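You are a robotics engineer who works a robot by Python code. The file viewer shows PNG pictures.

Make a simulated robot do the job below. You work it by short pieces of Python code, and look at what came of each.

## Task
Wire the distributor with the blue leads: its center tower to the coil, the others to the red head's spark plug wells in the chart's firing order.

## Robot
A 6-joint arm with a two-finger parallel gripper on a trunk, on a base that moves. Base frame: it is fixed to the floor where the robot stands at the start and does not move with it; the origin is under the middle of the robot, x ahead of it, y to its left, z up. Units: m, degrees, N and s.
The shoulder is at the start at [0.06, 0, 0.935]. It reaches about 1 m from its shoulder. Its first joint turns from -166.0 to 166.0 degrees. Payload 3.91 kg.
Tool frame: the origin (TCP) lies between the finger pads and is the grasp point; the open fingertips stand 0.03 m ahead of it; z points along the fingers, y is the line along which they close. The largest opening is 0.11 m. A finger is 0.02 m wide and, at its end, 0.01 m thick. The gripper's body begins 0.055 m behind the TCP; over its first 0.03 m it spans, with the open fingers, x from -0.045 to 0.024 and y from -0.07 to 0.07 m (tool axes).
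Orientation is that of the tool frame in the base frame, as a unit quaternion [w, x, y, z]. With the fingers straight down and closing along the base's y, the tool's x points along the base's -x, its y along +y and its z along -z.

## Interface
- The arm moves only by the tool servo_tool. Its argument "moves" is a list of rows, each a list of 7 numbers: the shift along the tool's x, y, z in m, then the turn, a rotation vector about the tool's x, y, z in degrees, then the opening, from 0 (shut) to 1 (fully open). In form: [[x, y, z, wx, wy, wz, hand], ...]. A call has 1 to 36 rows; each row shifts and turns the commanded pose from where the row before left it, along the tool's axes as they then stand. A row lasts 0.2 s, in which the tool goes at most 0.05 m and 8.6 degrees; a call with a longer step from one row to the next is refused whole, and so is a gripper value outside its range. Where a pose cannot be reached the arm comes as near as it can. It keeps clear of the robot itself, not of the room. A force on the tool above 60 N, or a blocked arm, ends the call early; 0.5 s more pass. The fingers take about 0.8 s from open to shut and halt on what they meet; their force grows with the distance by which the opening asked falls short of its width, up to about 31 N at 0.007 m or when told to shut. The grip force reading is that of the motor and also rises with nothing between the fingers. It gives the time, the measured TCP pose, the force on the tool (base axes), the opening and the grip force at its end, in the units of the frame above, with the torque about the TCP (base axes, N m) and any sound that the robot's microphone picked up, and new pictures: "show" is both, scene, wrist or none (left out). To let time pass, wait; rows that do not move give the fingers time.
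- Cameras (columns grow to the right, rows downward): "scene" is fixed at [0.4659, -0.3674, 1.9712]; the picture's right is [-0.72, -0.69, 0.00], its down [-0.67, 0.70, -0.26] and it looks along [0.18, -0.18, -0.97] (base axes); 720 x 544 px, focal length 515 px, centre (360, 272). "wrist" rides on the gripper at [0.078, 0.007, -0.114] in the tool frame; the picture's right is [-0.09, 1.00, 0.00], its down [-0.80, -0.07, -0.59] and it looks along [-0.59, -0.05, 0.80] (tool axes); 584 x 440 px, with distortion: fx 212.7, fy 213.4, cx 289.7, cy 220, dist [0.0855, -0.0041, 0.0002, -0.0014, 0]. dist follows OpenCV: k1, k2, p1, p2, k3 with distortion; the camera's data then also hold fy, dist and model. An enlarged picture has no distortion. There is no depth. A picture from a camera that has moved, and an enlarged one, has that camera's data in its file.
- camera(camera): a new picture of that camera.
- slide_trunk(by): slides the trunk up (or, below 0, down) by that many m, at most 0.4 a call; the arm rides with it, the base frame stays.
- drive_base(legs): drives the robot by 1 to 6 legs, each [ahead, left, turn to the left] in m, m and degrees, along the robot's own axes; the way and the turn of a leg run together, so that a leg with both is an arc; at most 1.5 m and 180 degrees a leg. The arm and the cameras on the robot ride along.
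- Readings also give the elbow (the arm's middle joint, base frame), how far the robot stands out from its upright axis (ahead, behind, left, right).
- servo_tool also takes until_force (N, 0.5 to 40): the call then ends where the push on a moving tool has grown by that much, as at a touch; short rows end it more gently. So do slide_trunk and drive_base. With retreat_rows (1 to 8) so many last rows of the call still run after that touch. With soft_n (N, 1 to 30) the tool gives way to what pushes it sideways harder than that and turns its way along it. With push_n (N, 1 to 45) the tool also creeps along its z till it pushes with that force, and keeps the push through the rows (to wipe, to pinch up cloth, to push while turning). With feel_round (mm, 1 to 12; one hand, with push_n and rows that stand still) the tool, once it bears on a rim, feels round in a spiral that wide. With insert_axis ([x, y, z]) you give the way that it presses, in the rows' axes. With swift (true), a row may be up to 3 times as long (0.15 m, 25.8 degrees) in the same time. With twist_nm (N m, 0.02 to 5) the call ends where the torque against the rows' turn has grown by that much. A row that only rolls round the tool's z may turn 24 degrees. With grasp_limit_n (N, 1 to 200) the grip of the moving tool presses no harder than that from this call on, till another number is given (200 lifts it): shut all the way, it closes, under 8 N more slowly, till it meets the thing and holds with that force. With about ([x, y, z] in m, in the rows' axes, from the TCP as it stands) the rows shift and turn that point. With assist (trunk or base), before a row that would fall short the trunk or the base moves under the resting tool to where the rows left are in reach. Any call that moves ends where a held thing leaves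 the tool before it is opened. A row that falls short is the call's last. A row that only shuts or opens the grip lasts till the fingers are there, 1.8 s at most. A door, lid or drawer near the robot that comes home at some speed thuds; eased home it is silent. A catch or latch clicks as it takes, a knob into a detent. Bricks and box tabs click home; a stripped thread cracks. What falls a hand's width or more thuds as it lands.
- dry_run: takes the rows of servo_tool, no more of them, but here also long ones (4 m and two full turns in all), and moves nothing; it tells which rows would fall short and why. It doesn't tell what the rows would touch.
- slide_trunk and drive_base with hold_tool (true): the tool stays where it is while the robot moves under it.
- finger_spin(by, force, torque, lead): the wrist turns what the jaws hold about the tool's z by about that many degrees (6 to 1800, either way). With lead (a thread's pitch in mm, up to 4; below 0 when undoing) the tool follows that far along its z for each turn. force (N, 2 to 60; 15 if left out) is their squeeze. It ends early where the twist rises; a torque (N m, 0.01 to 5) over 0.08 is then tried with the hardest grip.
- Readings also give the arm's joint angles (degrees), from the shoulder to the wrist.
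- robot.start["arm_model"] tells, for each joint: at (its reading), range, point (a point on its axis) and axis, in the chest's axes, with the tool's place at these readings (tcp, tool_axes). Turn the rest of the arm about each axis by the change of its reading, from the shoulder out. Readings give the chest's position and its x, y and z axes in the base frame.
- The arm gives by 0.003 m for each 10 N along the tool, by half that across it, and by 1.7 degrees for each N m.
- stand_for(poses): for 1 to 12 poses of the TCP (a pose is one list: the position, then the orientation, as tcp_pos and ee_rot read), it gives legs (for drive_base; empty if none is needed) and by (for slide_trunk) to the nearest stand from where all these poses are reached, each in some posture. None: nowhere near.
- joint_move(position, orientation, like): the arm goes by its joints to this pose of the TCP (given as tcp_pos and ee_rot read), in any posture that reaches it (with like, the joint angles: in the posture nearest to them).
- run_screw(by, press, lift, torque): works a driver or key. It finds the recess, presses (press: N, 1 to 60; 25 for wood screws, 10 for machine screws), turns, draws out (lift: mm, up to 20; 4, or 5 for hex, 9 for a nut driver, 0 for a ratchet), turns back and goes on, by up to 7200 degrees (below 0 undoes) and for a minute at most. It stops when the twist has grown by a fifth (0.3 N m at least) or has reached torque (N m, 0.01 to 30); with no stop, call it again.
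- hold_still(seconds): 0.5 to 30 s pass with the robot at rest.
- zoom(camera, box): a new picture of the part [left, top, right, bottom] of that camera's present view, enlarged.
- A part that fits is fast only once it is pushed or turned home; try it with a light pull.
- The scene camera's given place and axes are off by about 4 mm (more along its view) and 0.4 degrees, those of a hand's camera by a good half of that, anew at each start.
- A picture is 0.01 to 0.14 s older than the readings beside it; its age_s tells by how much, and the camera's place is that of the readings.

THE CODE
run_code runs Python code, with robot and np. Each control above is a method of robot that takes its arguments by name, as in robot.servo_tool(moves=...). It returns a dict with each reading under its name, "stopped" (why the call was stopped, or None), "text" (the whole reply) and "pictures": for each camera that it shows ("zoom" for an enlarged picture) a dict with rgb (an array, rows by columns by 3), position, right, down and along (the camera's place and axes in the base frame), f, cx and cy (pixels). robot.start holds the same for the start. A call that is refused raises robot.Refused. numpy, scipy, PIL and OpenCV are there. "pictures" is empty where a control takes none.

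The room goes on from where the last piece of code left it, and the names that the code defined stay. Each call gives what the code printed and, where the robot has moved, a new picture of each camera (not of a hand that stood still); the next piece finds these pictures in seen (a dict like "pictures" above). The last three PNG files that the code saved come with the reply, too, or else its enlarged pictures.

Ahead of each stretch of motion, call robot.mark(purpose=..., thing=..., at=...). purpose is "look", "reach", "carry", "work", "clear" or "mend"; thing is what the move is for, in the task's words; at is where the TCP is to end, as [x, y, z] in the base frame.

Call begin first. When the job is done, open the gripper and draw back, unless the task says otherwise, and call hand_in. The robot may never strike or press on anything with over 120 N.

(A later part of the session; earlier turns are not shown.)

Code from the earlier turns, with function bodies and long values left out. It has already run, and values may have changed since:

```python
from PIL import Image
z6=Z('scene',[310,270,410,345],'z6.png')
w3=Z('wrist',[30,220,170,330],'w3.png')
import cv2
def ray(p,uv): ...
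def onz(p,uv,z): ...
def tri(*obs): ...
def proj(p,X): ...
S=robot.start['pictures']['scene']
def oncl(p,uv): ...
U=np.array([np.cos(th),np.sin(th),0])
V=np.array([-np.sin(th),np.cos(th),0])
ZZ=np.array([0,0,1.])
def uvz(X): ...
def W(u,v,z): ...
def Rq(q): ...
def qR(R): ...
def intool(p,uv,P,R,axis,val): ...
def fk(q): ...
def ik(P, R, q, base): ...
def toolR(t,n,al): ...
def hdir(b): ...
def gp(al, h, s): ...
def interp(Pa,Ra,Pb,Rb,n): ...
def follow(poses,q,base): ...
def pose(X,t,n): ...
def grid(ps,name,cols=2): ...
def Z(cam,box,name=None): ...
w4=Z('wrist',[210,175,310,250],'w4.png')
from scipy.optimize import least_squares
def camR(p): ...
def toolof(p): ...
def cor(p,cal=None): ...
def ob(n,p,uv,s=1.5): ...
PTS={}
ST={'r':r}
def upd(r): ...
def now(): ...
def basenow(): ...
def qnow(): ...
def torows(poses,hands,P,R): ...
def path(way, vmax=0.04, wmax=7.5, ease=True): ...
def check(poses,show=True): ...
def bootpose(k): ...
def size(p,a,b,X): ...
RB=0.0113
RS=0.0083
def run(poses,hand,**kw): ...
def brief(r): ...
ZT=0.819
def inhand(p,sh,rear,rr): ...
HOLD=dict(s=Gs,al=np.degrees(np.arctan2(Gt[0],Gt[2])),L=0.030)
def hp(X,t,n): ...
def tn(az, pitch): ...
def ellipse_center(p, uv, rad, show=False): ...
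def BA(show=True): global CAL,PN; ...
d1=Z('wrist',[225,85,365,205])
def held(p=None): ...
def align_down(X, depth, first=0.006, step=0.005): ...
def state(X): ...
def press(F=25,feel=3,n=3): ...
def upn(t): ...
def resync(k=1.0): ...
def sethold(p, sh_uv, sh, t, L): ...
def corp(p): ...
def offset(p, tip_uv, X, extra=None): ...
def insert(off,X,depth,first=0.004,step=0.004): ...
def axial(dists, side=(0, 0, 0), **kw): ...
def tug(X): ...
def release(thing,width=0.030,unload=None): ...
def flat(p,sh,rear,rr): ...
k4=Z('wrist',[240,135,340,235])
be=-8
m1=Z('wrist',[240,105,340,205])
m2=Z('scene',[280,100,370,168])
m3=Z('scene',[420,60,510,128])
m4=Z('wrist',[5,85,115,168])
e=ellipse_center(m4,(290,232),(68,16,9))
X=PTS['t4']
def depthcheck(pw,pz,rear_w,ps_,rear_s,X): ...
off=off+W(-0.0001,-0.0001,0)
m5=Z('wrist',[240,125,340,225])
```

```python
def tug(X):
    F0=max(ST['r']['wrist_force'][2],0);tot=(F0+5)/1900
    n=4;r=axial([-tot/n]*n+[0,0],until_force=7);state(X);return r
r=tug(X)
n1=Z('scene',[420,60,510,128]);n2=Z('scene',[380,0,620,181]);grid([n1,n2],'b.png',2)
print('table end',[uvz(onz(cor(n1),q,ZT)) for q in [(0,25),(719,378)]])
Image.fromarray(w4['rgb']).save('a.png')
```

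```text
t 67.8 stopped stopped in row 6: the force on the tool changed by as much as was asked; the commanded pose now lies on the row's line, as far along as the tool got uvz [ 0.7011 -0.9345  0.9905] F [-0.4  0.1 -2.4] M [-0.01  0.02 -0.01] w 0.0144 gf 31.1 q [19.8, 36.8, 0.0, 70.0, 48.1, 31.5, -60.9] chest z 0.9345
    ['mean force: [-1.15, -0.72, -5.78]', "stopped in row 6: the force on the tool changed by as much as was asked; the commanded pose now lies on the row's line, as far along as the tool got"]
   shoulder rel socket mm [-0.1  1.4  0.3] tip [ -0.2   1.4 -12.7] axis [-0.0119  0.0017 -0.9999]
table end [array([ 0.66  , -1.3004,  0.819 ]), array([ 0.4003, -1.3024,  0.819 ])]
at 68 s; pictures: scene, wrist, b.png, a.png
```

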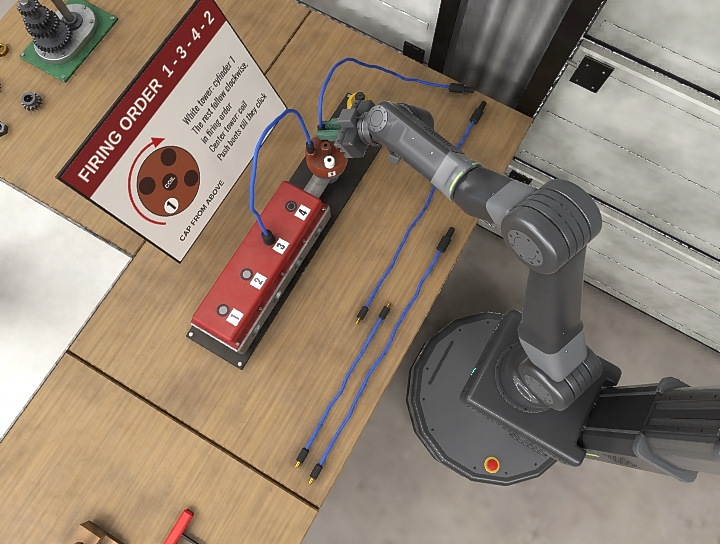

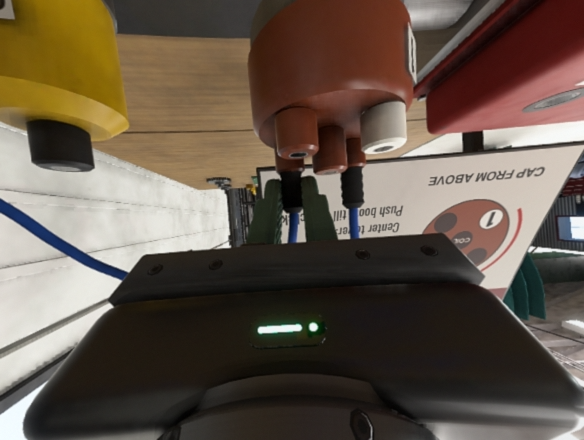

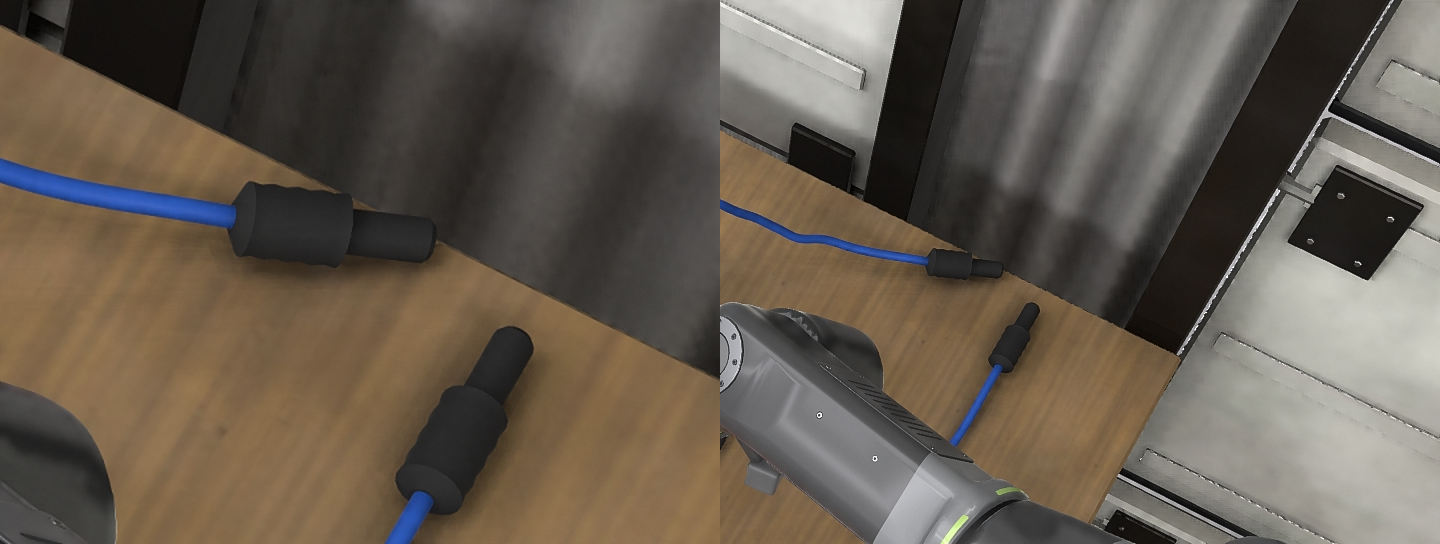

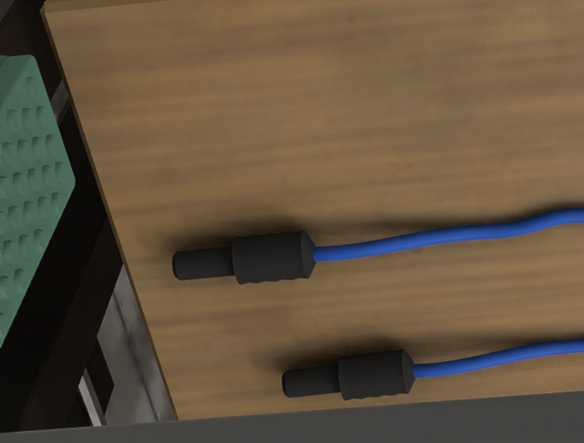

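```python
def bearing(p,pts):
    c=cor(p);ds=[ray(c,q)[1] for q in pts];d=np.mean([uvz(x)[:2]/np.linalg.norm(x[:2]) for x in ds],0);return uvz(c['position'])[:2],d/np.linalg.norm(d)
def cross(a,b):
    k=np.linalg.solve(np.array([a[1],-b[1]]).T,b[0]-a[0]);return a[0]+k[0]*a[1]
sc={'near_out':bearing(n2,[(460,355),(672,0)]),'near_in':bearing(n2,[(407,328),(576,0)]),'far_side':bearing(n2,[(205,228),(260,0)]),'far_in':bearing(n2,[(188,222),(238,0)]),'far_out':bearing(n2,[(144,200),(181,0)])}
for k,(o,d) in sc.items():print(k,[ (o+d*(v-o[1])/d[1]).round(3) for v in (-1.31,-1.34,-1.38,-1.42)])
wb={'near_out':bearing(w3,[(0,290),(265,5)]),'near_in':bearing(w3,[(0,385),(135,250)]),'far_side':bearing(w3,[(195,443),(270,345)])}
for k in wb:print(k,cross(sc[k],wb[k]))
n3=Z('wrist',[0,120,250,310]);grid([w3,n3],'a.png')
grid([cv2.convertScaleAbs(w4['rgb'],alpha=3),cv2.convertScaleAbs(w3['rgb'],alpha=2.5)],'b.png')
for zz in (0.8303,0.835,0.84):print([uvz(onz(cor(n1),q,zz)) for q in [(431,240),(345,230),(248,220)]])
```

```text
near_out [array([ 0.336, -1.31 ]), array([ 0.335, -1.34 ]), array([ 0.334, -1.38 ]), array([ 0.332, -1.42 ])]
near_in [array([ 0.387, -1.31 ]), array([ 0.387, -1.34 ]), array([ 0.389, -1.38 ]), array([ 0.39, -1.42])]
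far_side [array([ 0.583, -1.31 ]), array([ 0.59, -1.34]), array([ 0.601, -1.38 ]), array([ 0.611, -1.42 ])]
far_in [array([ 0.599, -1.31 ]), array([ 0.607, -1.34 ]), array([ 0.618, -1.38 ]), array([ 0.629, -1.42 ])]
far_out [array([ 0.642, -1.31 ]), array([ 0.651, -1.34 ]), array([ 0.665, -1.38 ]), array([ 0.678, -1.42 ])]
near_out [ 0.3349 -1.3438]
near_in [ 0.3866 -1.3108]
far_side [ 0.6345 -1.509 ]
[array([ 0.5009, -1.2923,  0.8303]), array([ 0.5262, -1.2817,  0.8303]), array([ 0.5546, -1.2692,  0.8303])]
[array([ 0.5004, -1.289 ,  0.835 ]), array([ 0.5256, -1.2783,  0.835 ]), array([ 0.5538, -1.2659,  0.835 ])]
[array([ 0.4998, -1.2854,  0.84  ]), array([ 0.5248, -1.2748,  0.84  ]), array([ 0.553 , -1.2624,  0.84  ])]
at 68 s; pictures: a.png, b.png
```

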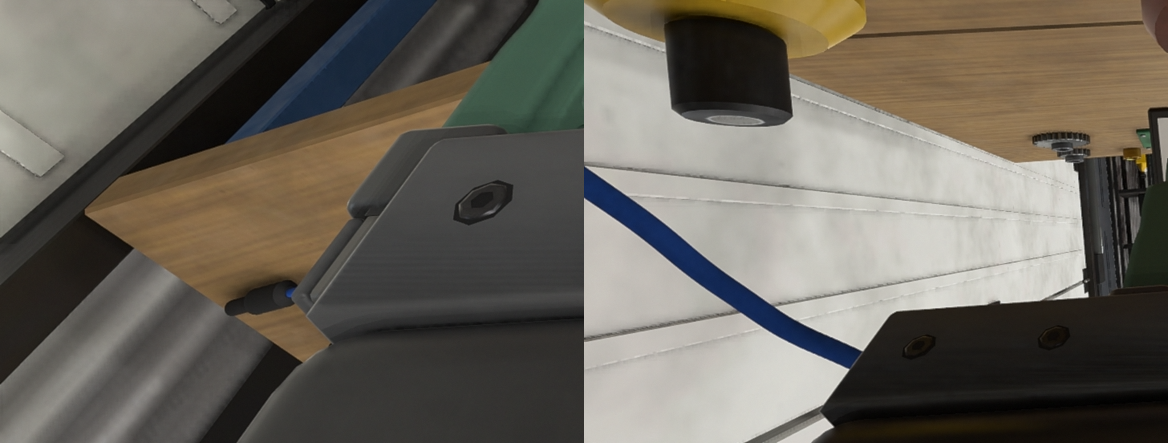

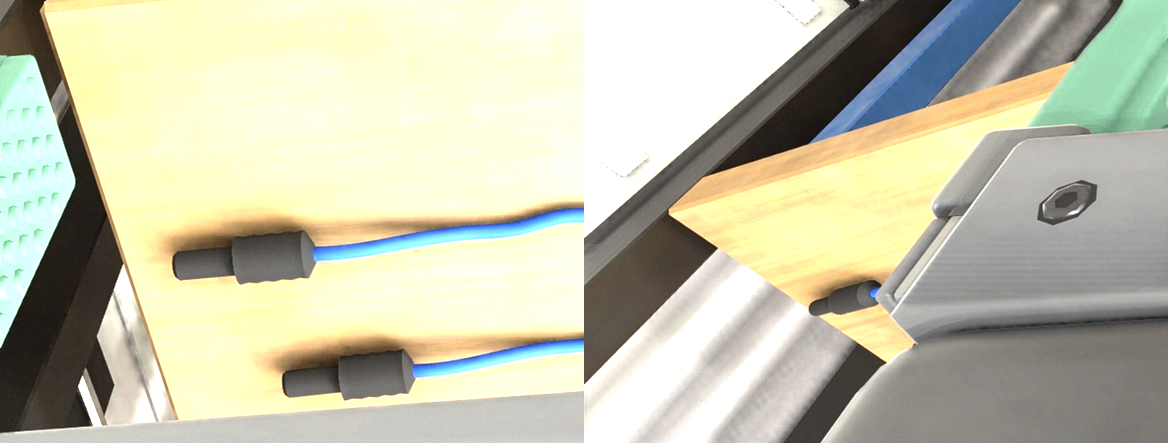

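```python
tipB=onz(cor(n1),(431,240),0.826);rearB=onz(cor(n1),(248,220),0.838);t=(tipB-rearB)/np.linalg.norm(tipB-rearB);sh=rearB+0.032*t
print(uvz(sh),uvz(t))
def rolled(t,deg,toward):
    n=upn(t);l=np.cross(t,n);l*=np.sign(l@toward);a=np.radians(deg);return np.cos(a)*n+np.sin(a)*l
al=55
Rg=toolR(t,rolled(t,17,V),al);Pg=sh-Rg@gp(al,0.0072,0.031)
def hull(P,R):
    pts=[(x,y,z) for x in(-0.045,0.035) for y in(-0.07,0.07) for z in(-0.055,-0.125)]+[(x,y,z) for x in(0.06,0.10) for y in(-0.015,0.03) for z in(-0.10,-0.15)]
    return np.array([uvz(P+R@np.array(p)) for p in pts])
print('nearest to wall',hull(Pg,Rg)[:,1].min())
nn=Rg@np.array([np.cos(np.radians(al)),0,-np.sin(np.radians(al))])
Ppre=Pg+0.05*nn-0.005*t
release('pin boot in the tower for cylinder 4',0.030)
Pc,Rc=ST['C']
way=[(Pc,Rc),(Pc-0.055*Rc[:,2],Rc),(W(0.57,-1.02,1.04),toolR(*tn(-18,55),55)),(W(0.535,-1.19,0.97),toolR(t,rolled(t,14,V),al+8)),(Ppre,Rg)]
ps=path(way,vmax=0.038);o=check(ps);print(min(hull(*p)[:,1].min() for p in ps))
robot.mark(purpose='reach',thing='blue lead for cylinder 4, plug boot',at=Pg.round(3).tolist())
r=run(ps,0.32)
o1=Z('wrist',[225,115,365,235]);grid([o1],'a.png',1)
```

```text
[ 0.5265 -1.2801  0.8318] [-0.8374 -0.5111 -0.1938]
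nearest to wall -1.3085419248854506
t 68.5 stopped None uvz [ 0.7019 -0.934   0.9911] F [0.1 0.3 0.1] M [-0.01  0.    0.02] w 0.0297 gf 0.0 q [19.8, 37.0, 0.0, 69.9, 48.1, 31.5, -60.8] chest z 0.9345
rows 17 qend [ 34.  59.  47. -30.  73. -51.] min [ 20.  28.  47. -30.  32. -62.] max [ 34.  59.  75.  49.  80. -49.] step [2. 4. 4. 8. 8. 5.] err 0.0001
-1.2983365285736819
t 72.4 stopped None uvz [ 0.5339 -1.248   0.9091] F [0.4 0.4 0.5] M [-0.01 -0.01 -0.03] w 0.0356 gf 0.1 q [33.8, 58.0, 0.0, 47.7, -29.5, 73.5, -50.4] chest z 0.9349
   at [ 0.5359 -1.2477  0.9079] miss [2.  2.9 0.5] mm [-0.04 -0.11 -0.02]
at 72 s; pictures: scene, wrist, a.png
```

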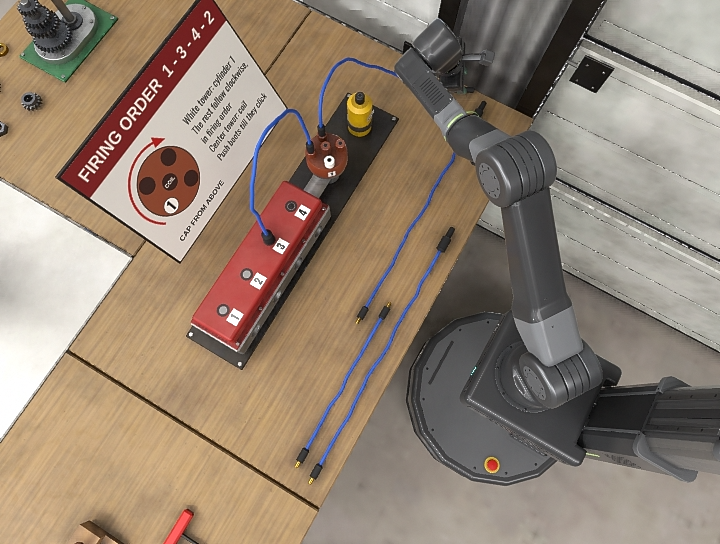

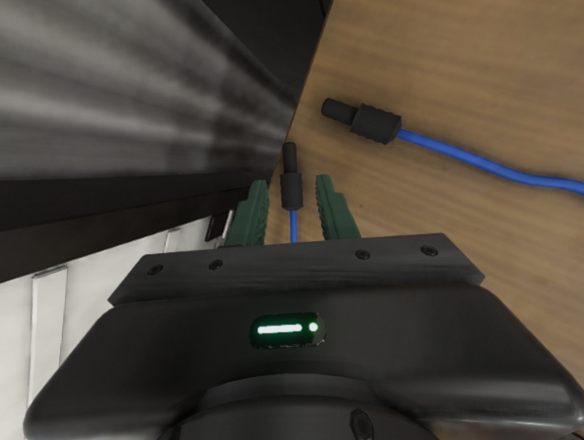

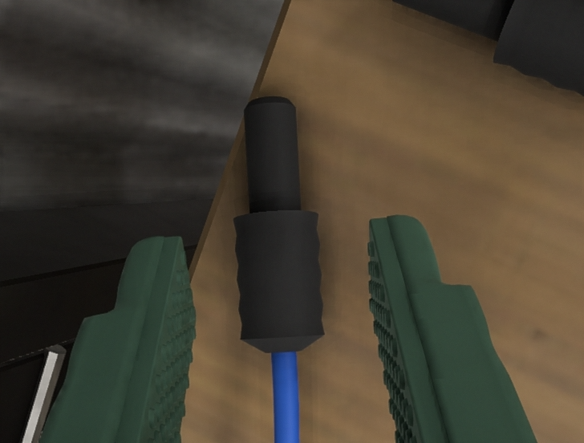

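```python
def fitboot(views,kind,x0,t0,rest=True):
    # views: (pic, tip, shoulder, rear) pixels; rest: the tip lies on the table
    L,C,rr,rs={'big':(0.030,0.032,RB,0.0068),'pin':(0.013,0.027,RS,0.0038)}[kind]
    def res(x):
        s=x[:3];t=x[3:]/np.linalg.norm(x[3:]);out=[(np.linalg.norm(x[3:])-1)*100]
        for p,*uvs in views:
            c=cor(p);k=np.linalg.norm(s-c['position'])/c['f']/0.0004
            for X,uv,w in zip((s+L*t,s,s-C*t),uvs,(0.5,1,1)):
                if uv is not None:out+=list((proj(c,X)-uv)*k*w)
        if rest:
            cs=np.hypot(t[0],t[1]);low=min((s+(L-0.0015)*t)[2]-rs*cs,s[2]-rr*cs,(s-C*t)[2]-rr*cs)
            out.append((low-ZT)/0.0006)
        return out
    f=least_squares(res,np.r_[x0,t0],x_scale=[.001]*3+[.02]*3);s=f.x[:3];t=f.x[3:]/np.linalg.norm(f.x[3:])
    print('shoulder',uvz(s),'pitch',np.degrees(np.arcsin(-t[2])).round(1),'beta',np.degrees(np.arctan2(t@V,-t@U)).round(1),'res',np.round(f.fun,1));return s,t
sh,t=fitboot([(o1,(269,101),(276,215.5),(282.5,337)),(n1,(431,240),(345.5,231),(248,219.5))],'big',sh,t)
Rg=toolR(t,rolled(t,17,V),al);Pg=sh-Rg@gp(al,0.008,0.0305)
def lowtip(P,R,w):return min((P+R@np.array([x,y,0.03]))[2] for x in(-0.01,0.01) for y in(-w/2-0.009,w/2+0.009))-ZT
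print('finger clearance',lowtip(Pg,Rg,0.033),lowtip(Pg,Rg,0.02),hull(Pg,Rg)[:,1].min())
```

```text
shoulder [ 0.5266 -1.2792  0.8327] pitch 12.9 beta -31.4 res [-0.  -0.4 -0.6 -0.2 -1.7  1.  -1.7 -0.8  0.9 -3.  -0.3  0.  -0.9  1.2]
finger clearance 0.0037891803732266194 0.005641372391760213 -1.3097626568947294
at 72 s; pictures: none, as the robot has not moved
```

```python
resync(0.8)
Pg=sh-Rg@gp(al,0.009,0.0305)
r=run(path([ST['C'],(Pg,Rg)],vmax=0.008,ease=False),0.32,until_force=6)
o2=Z('wrist',[225,115,365,235]);grid([o2],'a.png',1);print(proj(cor(o2),sh),proj(cor(o2),sh-0.032*t))
```

```text
t 74.7 stopped None uvz [ 0.5457 -1.264   0.8591] F [-0.6 -0.5  1.1] M [0.01 0.01 0.01] w 0.0356 gf 0.1 q [34.7, 63.0, 0.0, 45.5, -28.8, 69.9, -49.6] chest z 0.9349
   at [ 0.5457 -1.2627  0.8586] miss [ 0.8 -1.9 -0.8] mm [ 0.16  0.16 -0.08]
[280.9259 205.1201] [293.1411 366.702 ]
at 75 s; pictures: scene, wrist, a.png
```

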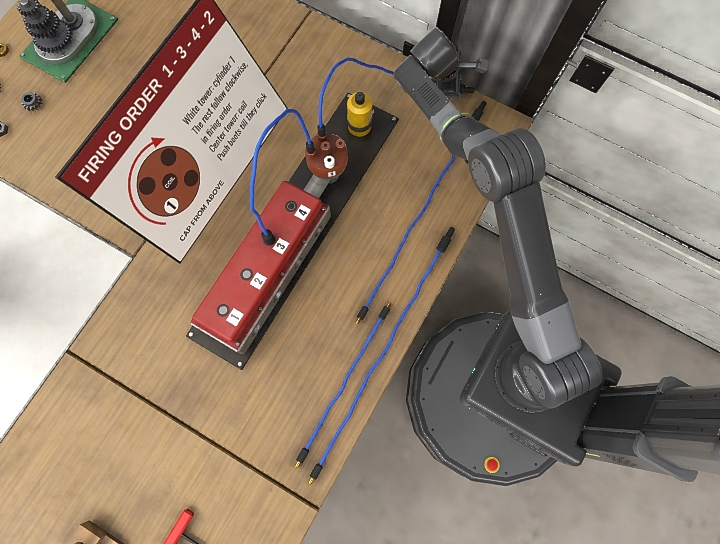

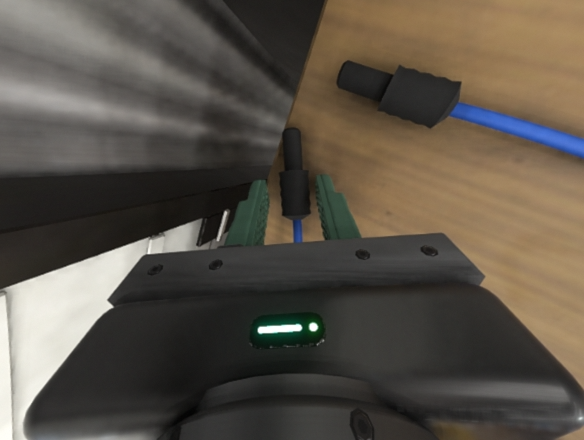

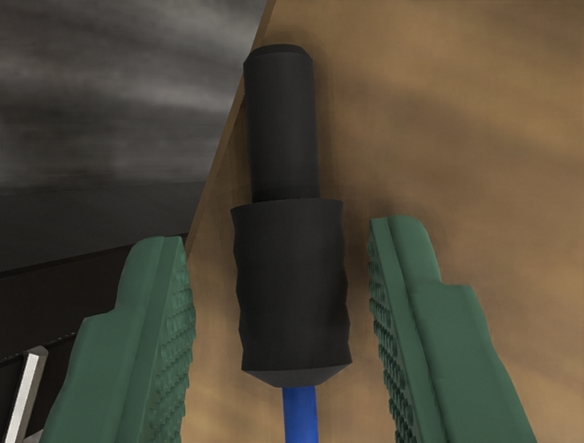

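```python
sh,t=fitboot([(o1,(269,101),(276,215.5),(282.5,337)),(n1,(431,240),(345.5,231),(248,219.5)),(o2,(276,50),(286.5,205.5),(297,366.5))],'big',sh,t)
Pc,Rc=ST['C'];Pn=Pc+0.0022*Rc[:,1]
r=run([(Pn,Rc)]*5,[0.29,0,0,0,0])
o3=Z('wrist',[225,115,365,235]);grid([o3],'a.png',1)
```

```text
shoulder [ 0.5264 -1.2787  0.8331] pitch 13.3 beta -31.3 res [ 0.   0.3 -0.6  0.8 -1.7  1.8 -1.5 -0.8  1.4 -2.9  0.4  0.4 -0.6 -1.   0.6 -1.7 -0.2 -1.1  0.4  1.6]
t 76.2 stopped None uvz [ 0.5437 -1.2627  0.8584] F [-0.3 -0.2  0.5] M [ 0.04  0.02 -0.01] w 0.0213 gf 30.9 q [34.6, 62.6, 0.0, 46.1, -28.4, 69.4, -49.5] chest z 0.9349
    ['mean force: [-0.12, -0.02, -0.13]']
   at [ 0.5444 -1.2619  0.8581] miss [ 0.5 -3.  -0.6] mm [ 0.15 -0.17 -0.  ]
at 76 s; pictures: scene, wrist, a.png
```

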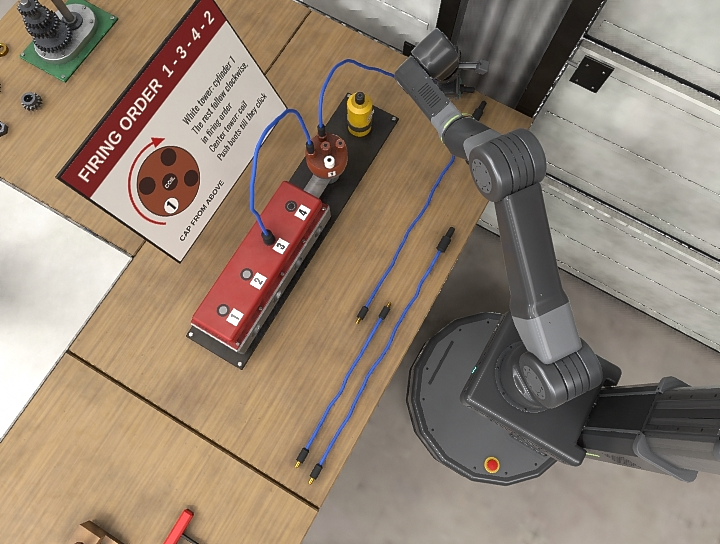

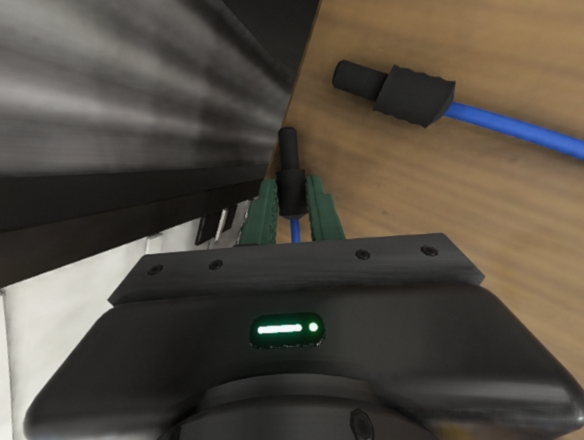

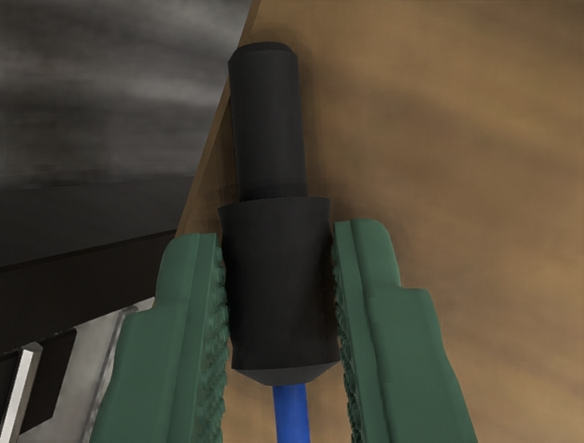

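```python
sethold(o3,(275,204),sh,t,0.030)
resync(0.7)
X=PTS['w4'];be=30
way=[ST['C'],hp(W(0.528,-1.235,0.915),*tn(-18,24)),hp(W(0.525,-1.03,0.99),*tn(0,42)),hp(W(0.565,-0.82,1.01),*tn(24,62)),hp(X+0.056*ZZ+0.03*hdir(be),*tn(be,85)),hp(X+0.039*ZZ,*tn(be,90))]
ps=path(way,vmax=0.04);o=check(ps);print(min(hull(*p)[:,1].min() for p in ps))
robot.mark(purpose='carry',thing='blue lead for cylinder 4, plug boot to well 4',at=hp(X,*tn(be,90))[0].round(3).tolist())
r=run(ps,0);state(X)
p1=Z('wrist',[225,85,365,205]);p2=Z('scene',[245,160,335,228]);grid([p1],'a.png',1);grid([p2],'b.png',1)
```

```text
hold [0.0135 0.0008 0.0333] alpha 54.9 tip clearance 0.0048 depth 0.0109
rows 20 qend [-10.  33.  93. -80.  32. 103.] min [-13.  18.  27. -80.  32. -56.] max [ 37.  63.  93.   3.  99. 103.] step [ 6.  6.  8. 17. 10. 17.] err 0.0
-1.3139141006223187
t 81.3 stopped None uvz [ 0.6813 -0.751   1.0038] F [0.  0.5 0.5] M [ 0.04  0.04 -0.02] w 0.0212 gf 31.4 q [-9.4, 32.8, 0.0, 93.3, -79.8, 31.5, 103.4] chest z 0.9347
   at [ 0.6802 -0.7507  1.004 ] miss [-1.6 -0.1 -0.4] mm [0.12 0.   0.26]
   shoulder rel socket mm [-1.6 -0.1 38.6] tip [-1.6 -0.1  8.6] axis [ 0.0013  0.0022 -1.    ]
at 81 s; pictures: scene, wrist, a.png, b.png
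```

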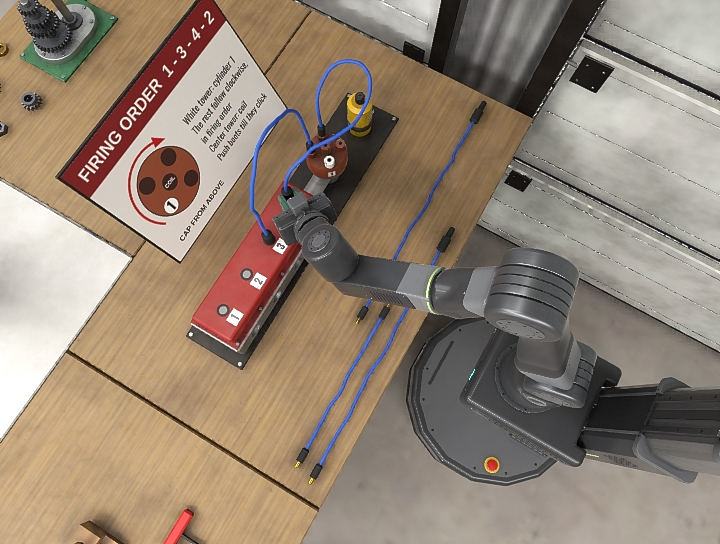

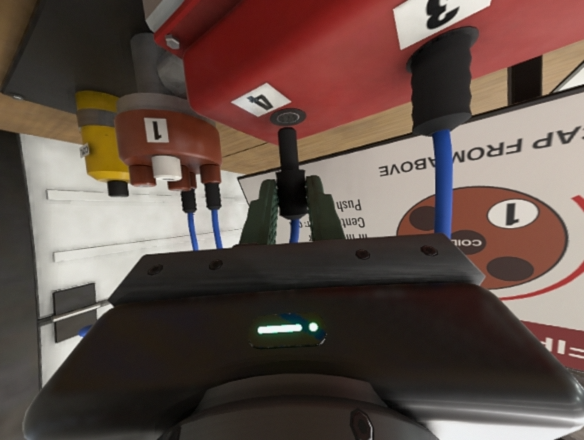

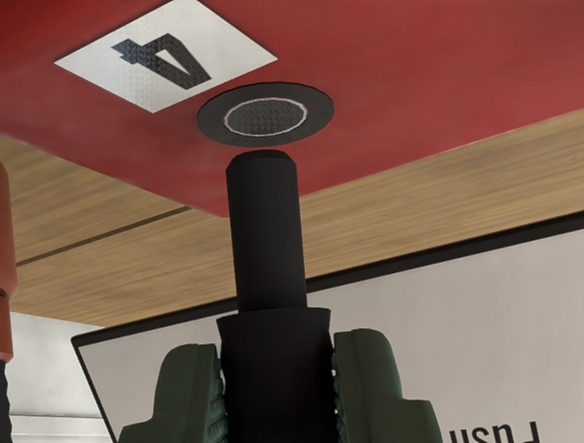

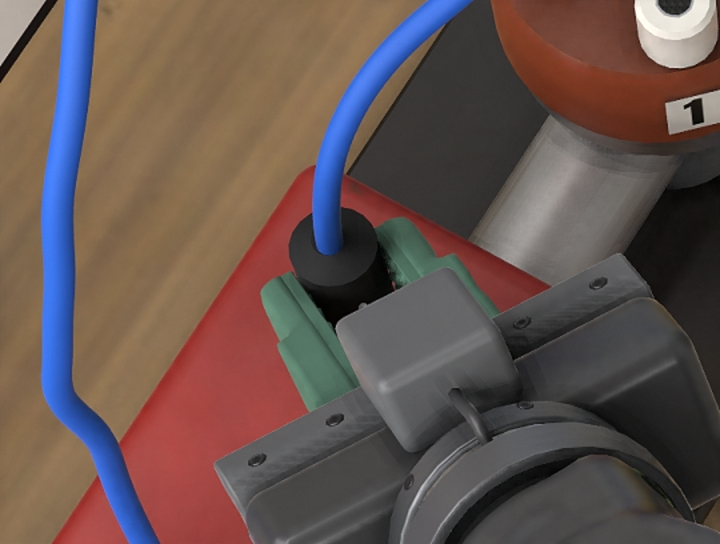

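```python
e=ellipse_center(p1,(265,117),(41,18,-4));print(e);ob('w4',p1,e[0],1)
BA(['w1','w2','w3','w4']);X=PTS['w4'];state(X)
off=offset(p1,(260.5,156),X)
dc=depthcheck(p1,o3,(286,366),p2,(333.5,247),X)
s,t=held();print('pred rear in scene',proj(cor(p2),s-0.032*t))
sc_=cor(S)
for q in [(300,160),(320,143),(345,130),(365,105),(368,80),(345,61),(320,85)]:print(q,[uvz(onz(sc_,q,z))[:2].round(3) for z in(1.0,1.05,1.1,1.15)])
pw=robot.camera(camera='wrist')['pictures']['wrist'];pw['cam']='wrist'
for q in [(360,115),(368,95),(368,80),(360,68)]:
    Xq,e_=tri((sc_,q),(cor(pw),(84,333)));print(q,uvz(Xq),e_)
```

```text
(array([265.468 , 117.1904]), ((264.9680480957031, 116.6904067993164), (36.052677154541016, 79.785888671875), 83.98113250732422), 72)
w1 [ 0.6975 -0.4954  0.9352] sd [0.5 0.5 0.6]
w2 [ 0.6983 -0.5833  0.9352] sd [0.6 0.5 0.6]
w3 [ 0.6986 -0.6714  0.9352] sd [0.5 0.5 0.5]
w4 [ 0.699  -0.7594  0.9353] sd [0.5 0.5 0.5]
cal {'scene': array([ 0.0015, -0.0001, -0.0071, -0.0006,  0.0044, -0.0071]), 'wrist': array([-0.0009,  0.001 , -0.0008,  0.0015, -0.0031,  0.0059])} cost 29.5 281
pose noise rms [0.2533 0.2871 0.216  0.8335 1.1856 0.4583]
big residuals mm [('Cbn', 'wrist', array([ 0.6, -1.4])), ('Cpn', 'wrist', array([-1.3, -0.3])), ('Bpn', 'wrist', array([-1. , -0.8])), ('Eps', 'scene', array([ 0.2, -0.9])), ('D2r', 'scene', array([-0.2,  1.1])), ('t2', 'wrist', array([ 1.3, -0.1])), ('tc', 'wrist', array([-1.3,  0.1])), ('fing', '', array([-1.3,  0.5])), ('fing', '', array([-1.2,  0.9])), ('fing', '', array([-1.1,  0.1]))]
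   shoulder rel socket mm [-1.6 -0.3 38.5] tip [-1.6 -0.2  8.5] axis [ 0.0013  0.0022 -1.    ]
tip rel socket mm [-2.04 -0.55  7.95]
rear by two views [ 3.17 -3.94 70.24] [0. 0.]
pred rear in scene [342.0142 266.6802]
(300, 160) [array([ 0.717, -0.838]), array([ 0.699, -0.819]), array([ 0.681, -0.8  ]), array([ 0.663, -0.781])]
(320, 143) [array([ 0.702, -0.892]), array([ 0.685, -0.871]), array([ 0.667, -0.849]), array([ 0.65 , -0.827])]
(345, 130) [array([ 0.672, -0.945]), array([ 0.656, -0.921]), array([ 0.641, -0.896]), array([ 0.625, -0.872])]
(365, 105) [array([ 0.666, -1.019]), array([ 0.65, -0.99]), array([ 0.635, -0.962]), array([ 0.619, -0.934])]
(368, 80) [array([ 0.691, -1.075]), array([ 0.674, -1.044]), array([ 0.658, -1.013]), array([ 0.641, -0.982])]
(345, 61) [array([ 0.759, -1.091]), array([ 0.739, -1.059]), array([ 0.718, -1.027]), array([ 0.698, -0.995])]
(320, 85) [array([ 0.775, -1.011]), array([ 0.754, -0.984]), array([ 0.733, -0.956]), array([ 0.712, -0.928])]
(360, 115) [ 0.631  -0.942   1.0945] [0.0029 0.0029]
(368, 95) [ 0.638  -0.9803  1.1066] [0.0007 0.0007]
(368, 80) [ 0.6478 -1.0043  1.1153] [0.0046 0.0046]
(360, 68) [ 0.6614 -1.0169  1.1223] [0.0151 0.0151]
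at 81 s; pictures: none, as the robot has not moved
```

```python
from scipy.ndimage import gaussian_filter
def edges(p,y,xl,xr,win=7):
    g=gaussian_filter(p['rgb'].astype(float),(1.5,0.8,0))[y];d=np.linalg.norm(g[2:]-g[:-2],axis=1);out=[]
    for x in (xl,xr):
        a=int(x-win);k=a+np.argmax(d[a:a+2*win]);den=d[k-1]-2*d[k]+d[k+1];out.append(k+1.5+0.5*(d[k-1]-d[k+1])/den)
    return out
def axis_pt(p,y,xl,xr,dia):
    # point on the axis of a round stem, in tool coords, from its two edges
    l,r_=edges(p,y,xl,xr);c=cor(p);P,R=toolof(p);o,d=ray(c,((l+r_)/2,y+0.5))
    zc=dia*p['f']/(r_-l);X=o+d*zc/(d@c['along']);return R.T@(X-P),r_-l
def stemfit(p,rows,dia):
    pts=np.array([axis_pt(p,y,a,b,dia)[0] for y,a,b in rows]);return pts
rowsA=[(y,224+(y-165)*0.085,299+(y-165)*0.065) for y in range(170,300,10)]
rowsB=[(y,226+(y-170)*0.085,297+(y-170)*0.07) for y in range(175,300,10)]
for nm,p,rows,a_,s_ in [('A',d1,rowsA,59.95,np.array([0.0142,0,0.0323])),('B',p1,rowsB,HOLD['al'],HOLD['s'])]:
    pts=stemfit(p,rows,0.014);a=np.radians(a_);ta=np.array([np.sin(a),0,np.cos(a)]);n=np.array([np.cos(a),0,-np.sin(a)])
    ss=(pts-s_)@ta;nn_=(pts-s_)@n;print(nm,'s',(ss*1000).round(0),'n',(nn_*1000).round(1),'fit',np.polyfit(ss,nn_,1))
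```

```text
A s [27. 25. 23. 21. 19. 18. 16. 13.  9. 10.  9.  6.  4.] n [-1.4 -1.5 -1.5 -1.6 -1.4 -1.2 -1.3  1.  11.8 -0.8 -3.2 -1.7 -1.5] fit [-0.1105  0.0014]
B s [28. 26. 24. 22. 20. 18. 17. 15. 13. 11.  9.  7.  5.] n [-3.6 -3.9 -3.8 -3.9 -4.1 -4.1 -4.8 -5.  -5.1 -5.3 -5.6 -4.4 -5.3] fit [ 0.0759 -0.0058]
at 81 s; pictures: none, as the robot has not moved
```

```python
def rehold(dn_shoulder,dal,p,sh_uv):
    a=np.radians(HOLD['al']);n=np.array([np.cos(a),0,-np.sin(a)]);s=HOLD['s']+dn_shoulder*n
    a+=np.radians(dal);ta=np.array([np.sin(a),0,np.cos(a)]);P,R=toolof(p)
    sethold(p,sh_uv,P+R@s,R@ta,HOLD['L'])
rehold(-0.0040,3.7,p1,(273.5,314));state(X)
off=offset(p1,(260.5,156),X)
robot.mark(purpose='work',thing='blue lead, push plug boot into well 4',at=hp(X,*tn(be,90))[0].round(3).tolist())
r=run(insert(off,X,0.010,first=0.004,step=0.004),0,until_force=12);state(X)
p3=Z('wrist',[225,115,365,235]);grid([p3],'a.png',1)
```

```text
hold [0.0119 0.0004 0.037 ] alpha 58.6 tip clearance 0.0053 depth 0.0055
   shoulder rel socket mm [ 1.6 -2.6 37.7] tip [-0.  -1.6  7.7] axis [-0.0545  0.0347 -0.9979]
tip rel socket mm [-0.34 -1.62  7.15]
t 83.4 stopped None uvz [ 0.6776 -0.7482  0.9785] F [-0.9  0.3  4.4] M [-0.01 -0.13  0.  ] w 0.0212 gf 30.8 q [-7.9, 35.0, 0.0, 97.2, -98.1, 31.7, 121.0] chest z 0.9347
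   at [ 0.6772 -0.747   0.9794] miss [-1.7 -0.1  3.7] mm [-0.09 -0.37 -0.13]
   shoulder rel socket mm [ 0.4  0.  14.8] tip [  0.5  -0.2 -15.2] axis [ 0.0037 -0.0066 -1.    ]
at 84 s; pictures: scene, wrist, a.png
```

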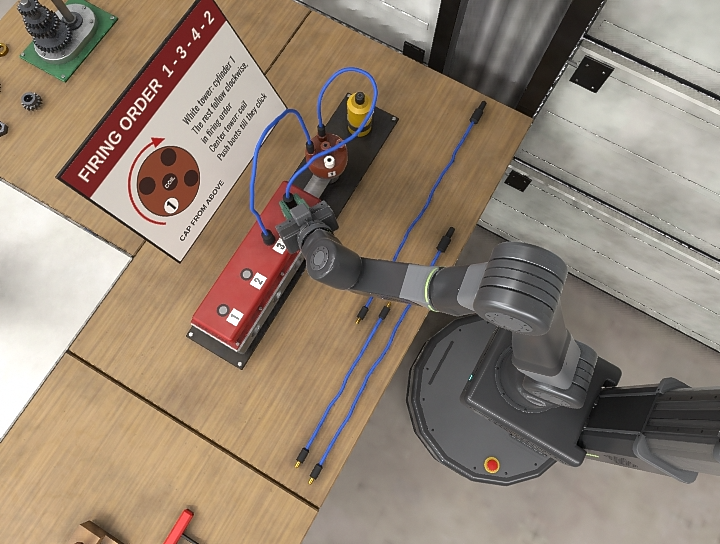

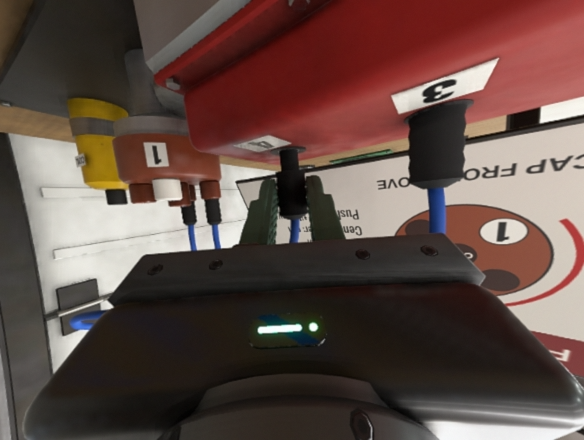

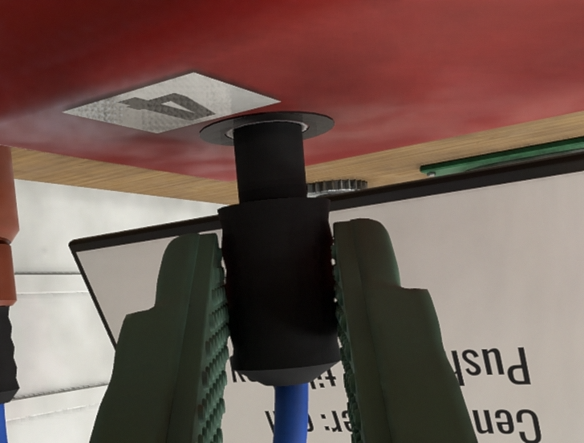

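```python
r=axial([0.004,0.004,0.003,0.003,0.003],until_force=22);state(X)
p4=Z('wrist',[225,115,365,235]);grid([p4],'a.png',1)
```

```text
t 85.1 stopped None uvz [ 0.6773 -0.7467  0.966 ] F [ 0.2  0.6 12. ] M [-0.16 -0.37 -0.01] w 0.0212 gf 30.6 q [-7.3, 36.2, 0.0, 98.0, -103.0, 31.9, 125.9] chest z 0.9343
   shoulder rel socket mm [1.  0.3 2. ] tip [  1.4  -0.  -28. ] axis [ 0.0138 -0.0098 -0.9999]
at 85 s; pictures: scene, wrist, a.png
```

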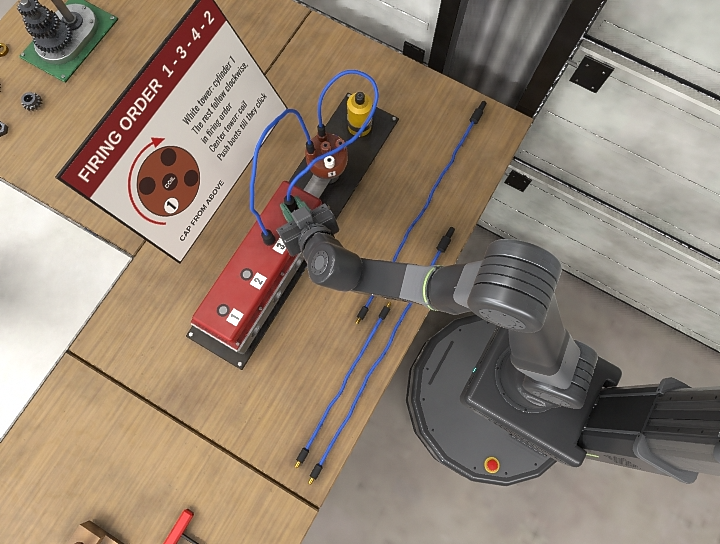

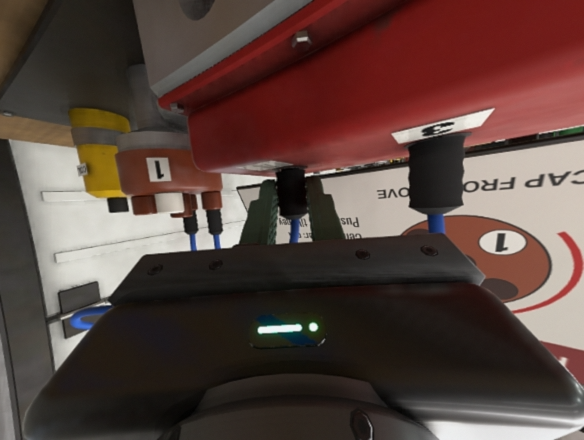

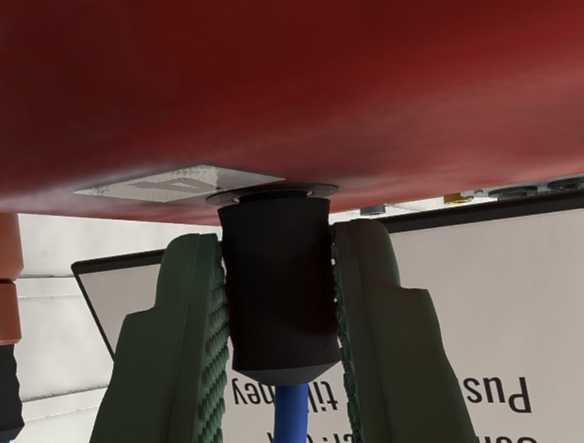

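```python
r=axial([0.002,0.002,0.001],until_force=16);state(X)
p5=Z('wrist',[225,115,365,235]);grid([p5],'a.png',1)
```

```text
t 86.2 stopped None uvz [ 0.6762 -0.7474  0.9627] F [ 0.4  0.3 19.6] M [-0.28 -0.46  0.01] w 0.0212 gf 31.0 q [-7.2, 36.6, 0.0, 98.3, -104.6, 32.2, 127.6] chest z 0.9344
    ['heard: snap']
   shoulder rel socket mm [ 1.3 -0.5 -1.1] tip [  1.9  -0.8 -31.1] axis [ 0.0202 -0.0123 -0.9997]
at 86 s; pictures: scene, wrist, a.png
```

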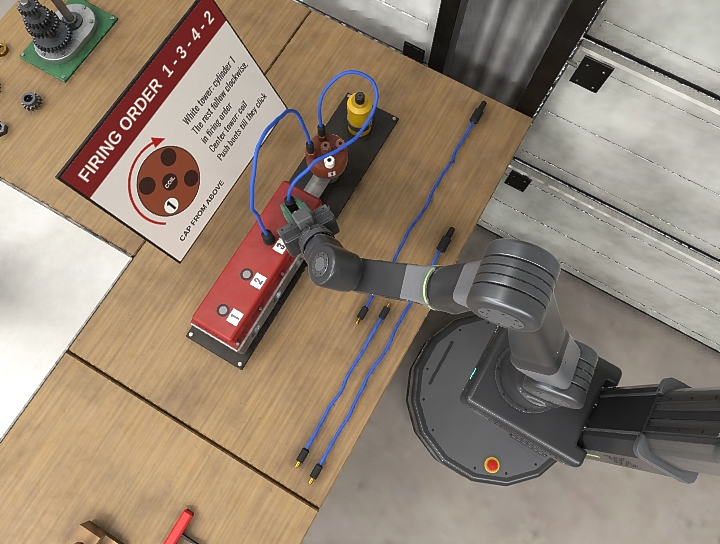

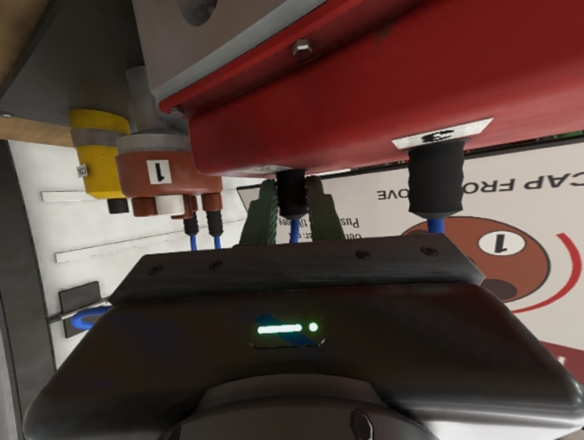

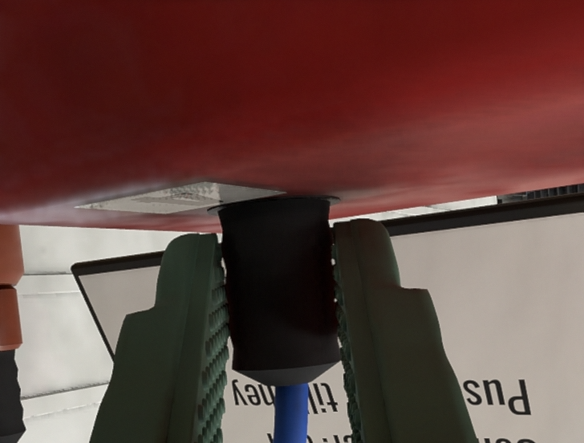

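```python
r=tug(X)
q1=Z('scene',[245,55,435,225]);q2=Z('wrist',[40,260,160,350]);grid([q1],'b.png',1);grid([q2],'a.png',1)
```

```text
t 87.8 stopped stopped in row 6: the force on the tool changed by as much as was asked; the commanded pose now lies on the row's line, as far along as the tool got uvz [ 0.678  -0.7479  0.9638] F [-0.1 -0.8 -2.8] M [ 0.03 -0.11 -0.01] w 0.0212 gf 31.2 q [-7.5, 36.2, 0.0, 97.9, -101.1, 31.7, 124.2] chest z 0.9343
    ['mean force: [-2.21, -0.74, -8.9]', "stopped in row 6: the force on the tool changed by as much as was asked; the commanded pose now lies on the row's line, as far along as the tool got"]
   shoulder rel socket mm [ 0.8 -0.2 -1. ] tip [  0.9  -0.4 -31. ] axis [ 0.002  -0.0036 -1.    ]
at 88 s; pictures: scene, wrist, b.png, a.png
```

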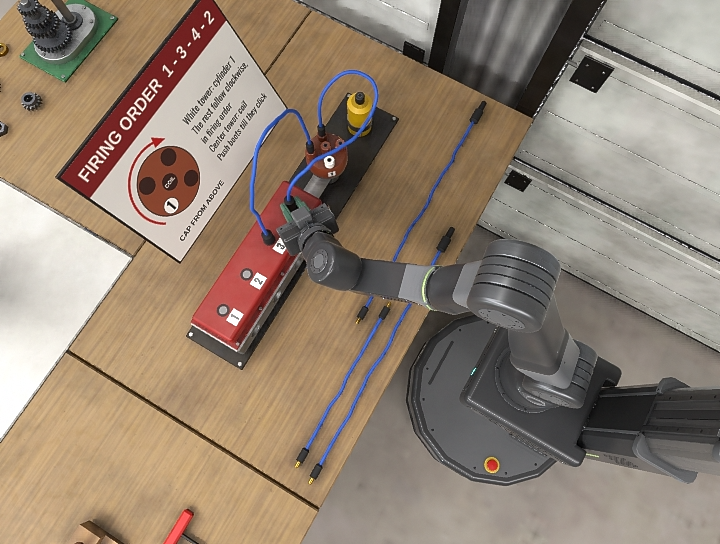

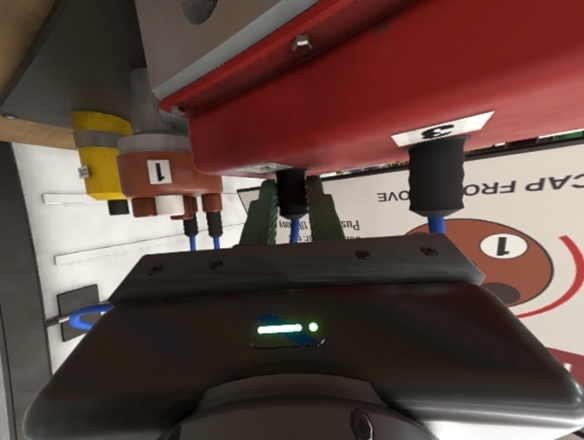

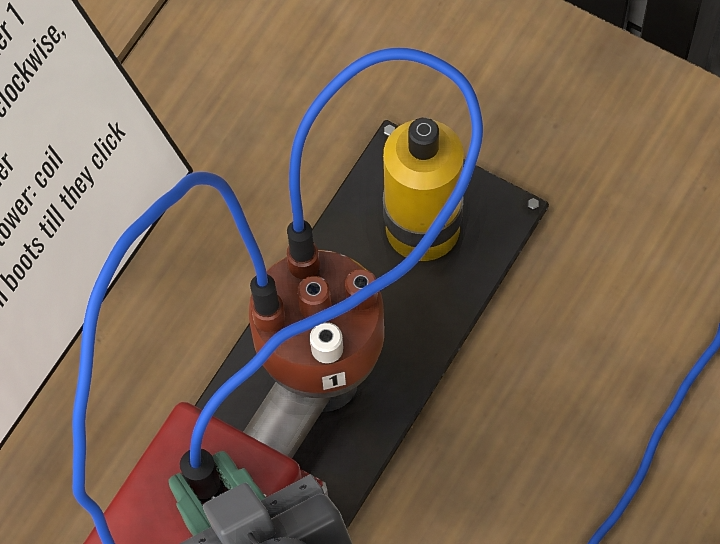

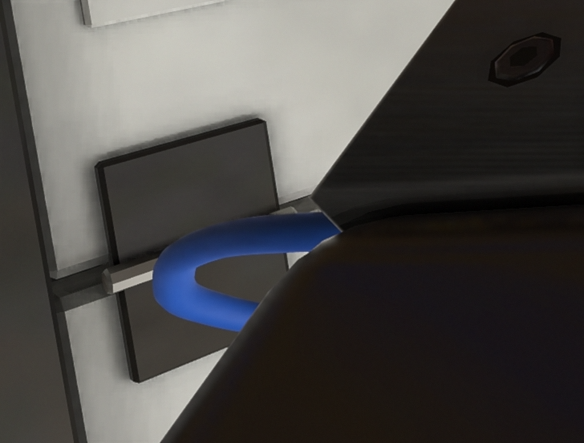

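```python
def bluepts(p,box=None,step=3):
    a=p['rgb'].astype(int);m=((a[...,2]-a[...,0]>45)&(a[...,2]-a[...,1]>25)).astype(np.uint8)
    dt=cv2.distanceTransform(m,cv2.DIST_L2,5);from scipy.ndimage import maximum_filter
    ys,xs=np.nonzero((dt>=maximum_filter(dt,5)-0.4)&(dt>1.2));return np.c_[xs,ys][::step]+0.5
def match(pw,uv,ps_):
    c=cor(ps_);res=[(tri((cor(pw),uv),(c,q)),q) for q in bluepts(ps_)]
    res=[(e[0],uvz(X),q) for (X,e),q in res if e[0]<0.0012 and 0.82<X[2]<1.3];res.sort(key=lambda a:a[1][2])
    out=[]
    for e,X,q in res:
        if not out or np.linalg.norm(out[-1]-X)>0.015:out.append(X)
    return [x.round(3) for x in out]
for uv in [(325,230),(250,235),(175,280),(245,315)]:print(uv,match(q2,uv,q1))
k5=Z('scene',[310,270,410,345])
sh,t=flat(z6,(556,270.5),(518,345),RS)
al=55
Rg=toolR(t,ZZ,al);Pg=sh-Rg@gp(al,0.0068,0.029);Ppre=Pg+0.045*ZZ-0.008*t
release('plug boot in well 4',0.034)
Pc,Rc=ST['C']
way=[(Pc,Rc),(Pc-0.055*Rc[:,2],Rc),(W(0.54,-0.69,1.0),toolR(*tn(5,48),56)),(W(0.44,-0.665,0.95),toolR(*tn(-60,12),55)),(Ppre,Rg)]
ps=path(way,vmax=0.04);o=check(ps)
robot.mark(purpose='reach',thing='blue coil lead, first pin boot',at=Pg.round(3).tolist())
r=run(ps,0.29)
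r1=Z('wrist',[225,115,365,235]);grid([r1],'a.png',1)
```

```text
(325, 230) [array([ 0.635, -0.919,  1.038]), array([ 0.668, -1.033,  1.076])]
(250, 235) [array([ 0.63 , -0.941,  1.041]), array([ 0.651, -1.027,  1.068])]
(175, 280) [array([ 0.626, -0.971,  1.055]), array([ 0.629, -0.992,  1.061]), array([ 0.633, -1.007,  1.067])]
(245, 315) [array([ 0.626, -0.935,  1.054]), array([ 0.645, -1.017,  1.084])]
shoulder [ 0.4148 -0.692   0.8273] beta -93.0 len 0.0267
t 88.7 stopped None uvz [ 0.678  -0.7485  0.9619] F [0.4 0.5 0.8] M [-0.   -0.01  0.01] w 0.0343 gf 0.1 q [-7.4, 36.4, 0.0, 97.9, -101.6, 31.6, 124.7] chest z 0.9343
rows 25 qend [-37.  29. 107. -31.  68. -39.] min [ -37.   20.   81. -100.   32.  -39.] max [ -9.  34. 107.   2.  84. 124.] step [ 3.  4.  4. 19.  7. 20.] err 0.0
t 94.2 stopped None uvz [ 0.412  -0.6557  0.8963] F [-0.1 -0.6 -0.6] M [0.01 0.02 0.  ] w 0.0316 gf 0.2 q [-36.8, 28.9, 0.0, 107.2, -30.9, 67.8, -38.7] chest z 0.9356
   at [ 0.4127 -0.6538  0.8958] miss [-0.2  1.2  0. ] mm [ 0.33 -0.4  -0.15]
at 94 s; pictures: scene, wrist, a.png
```

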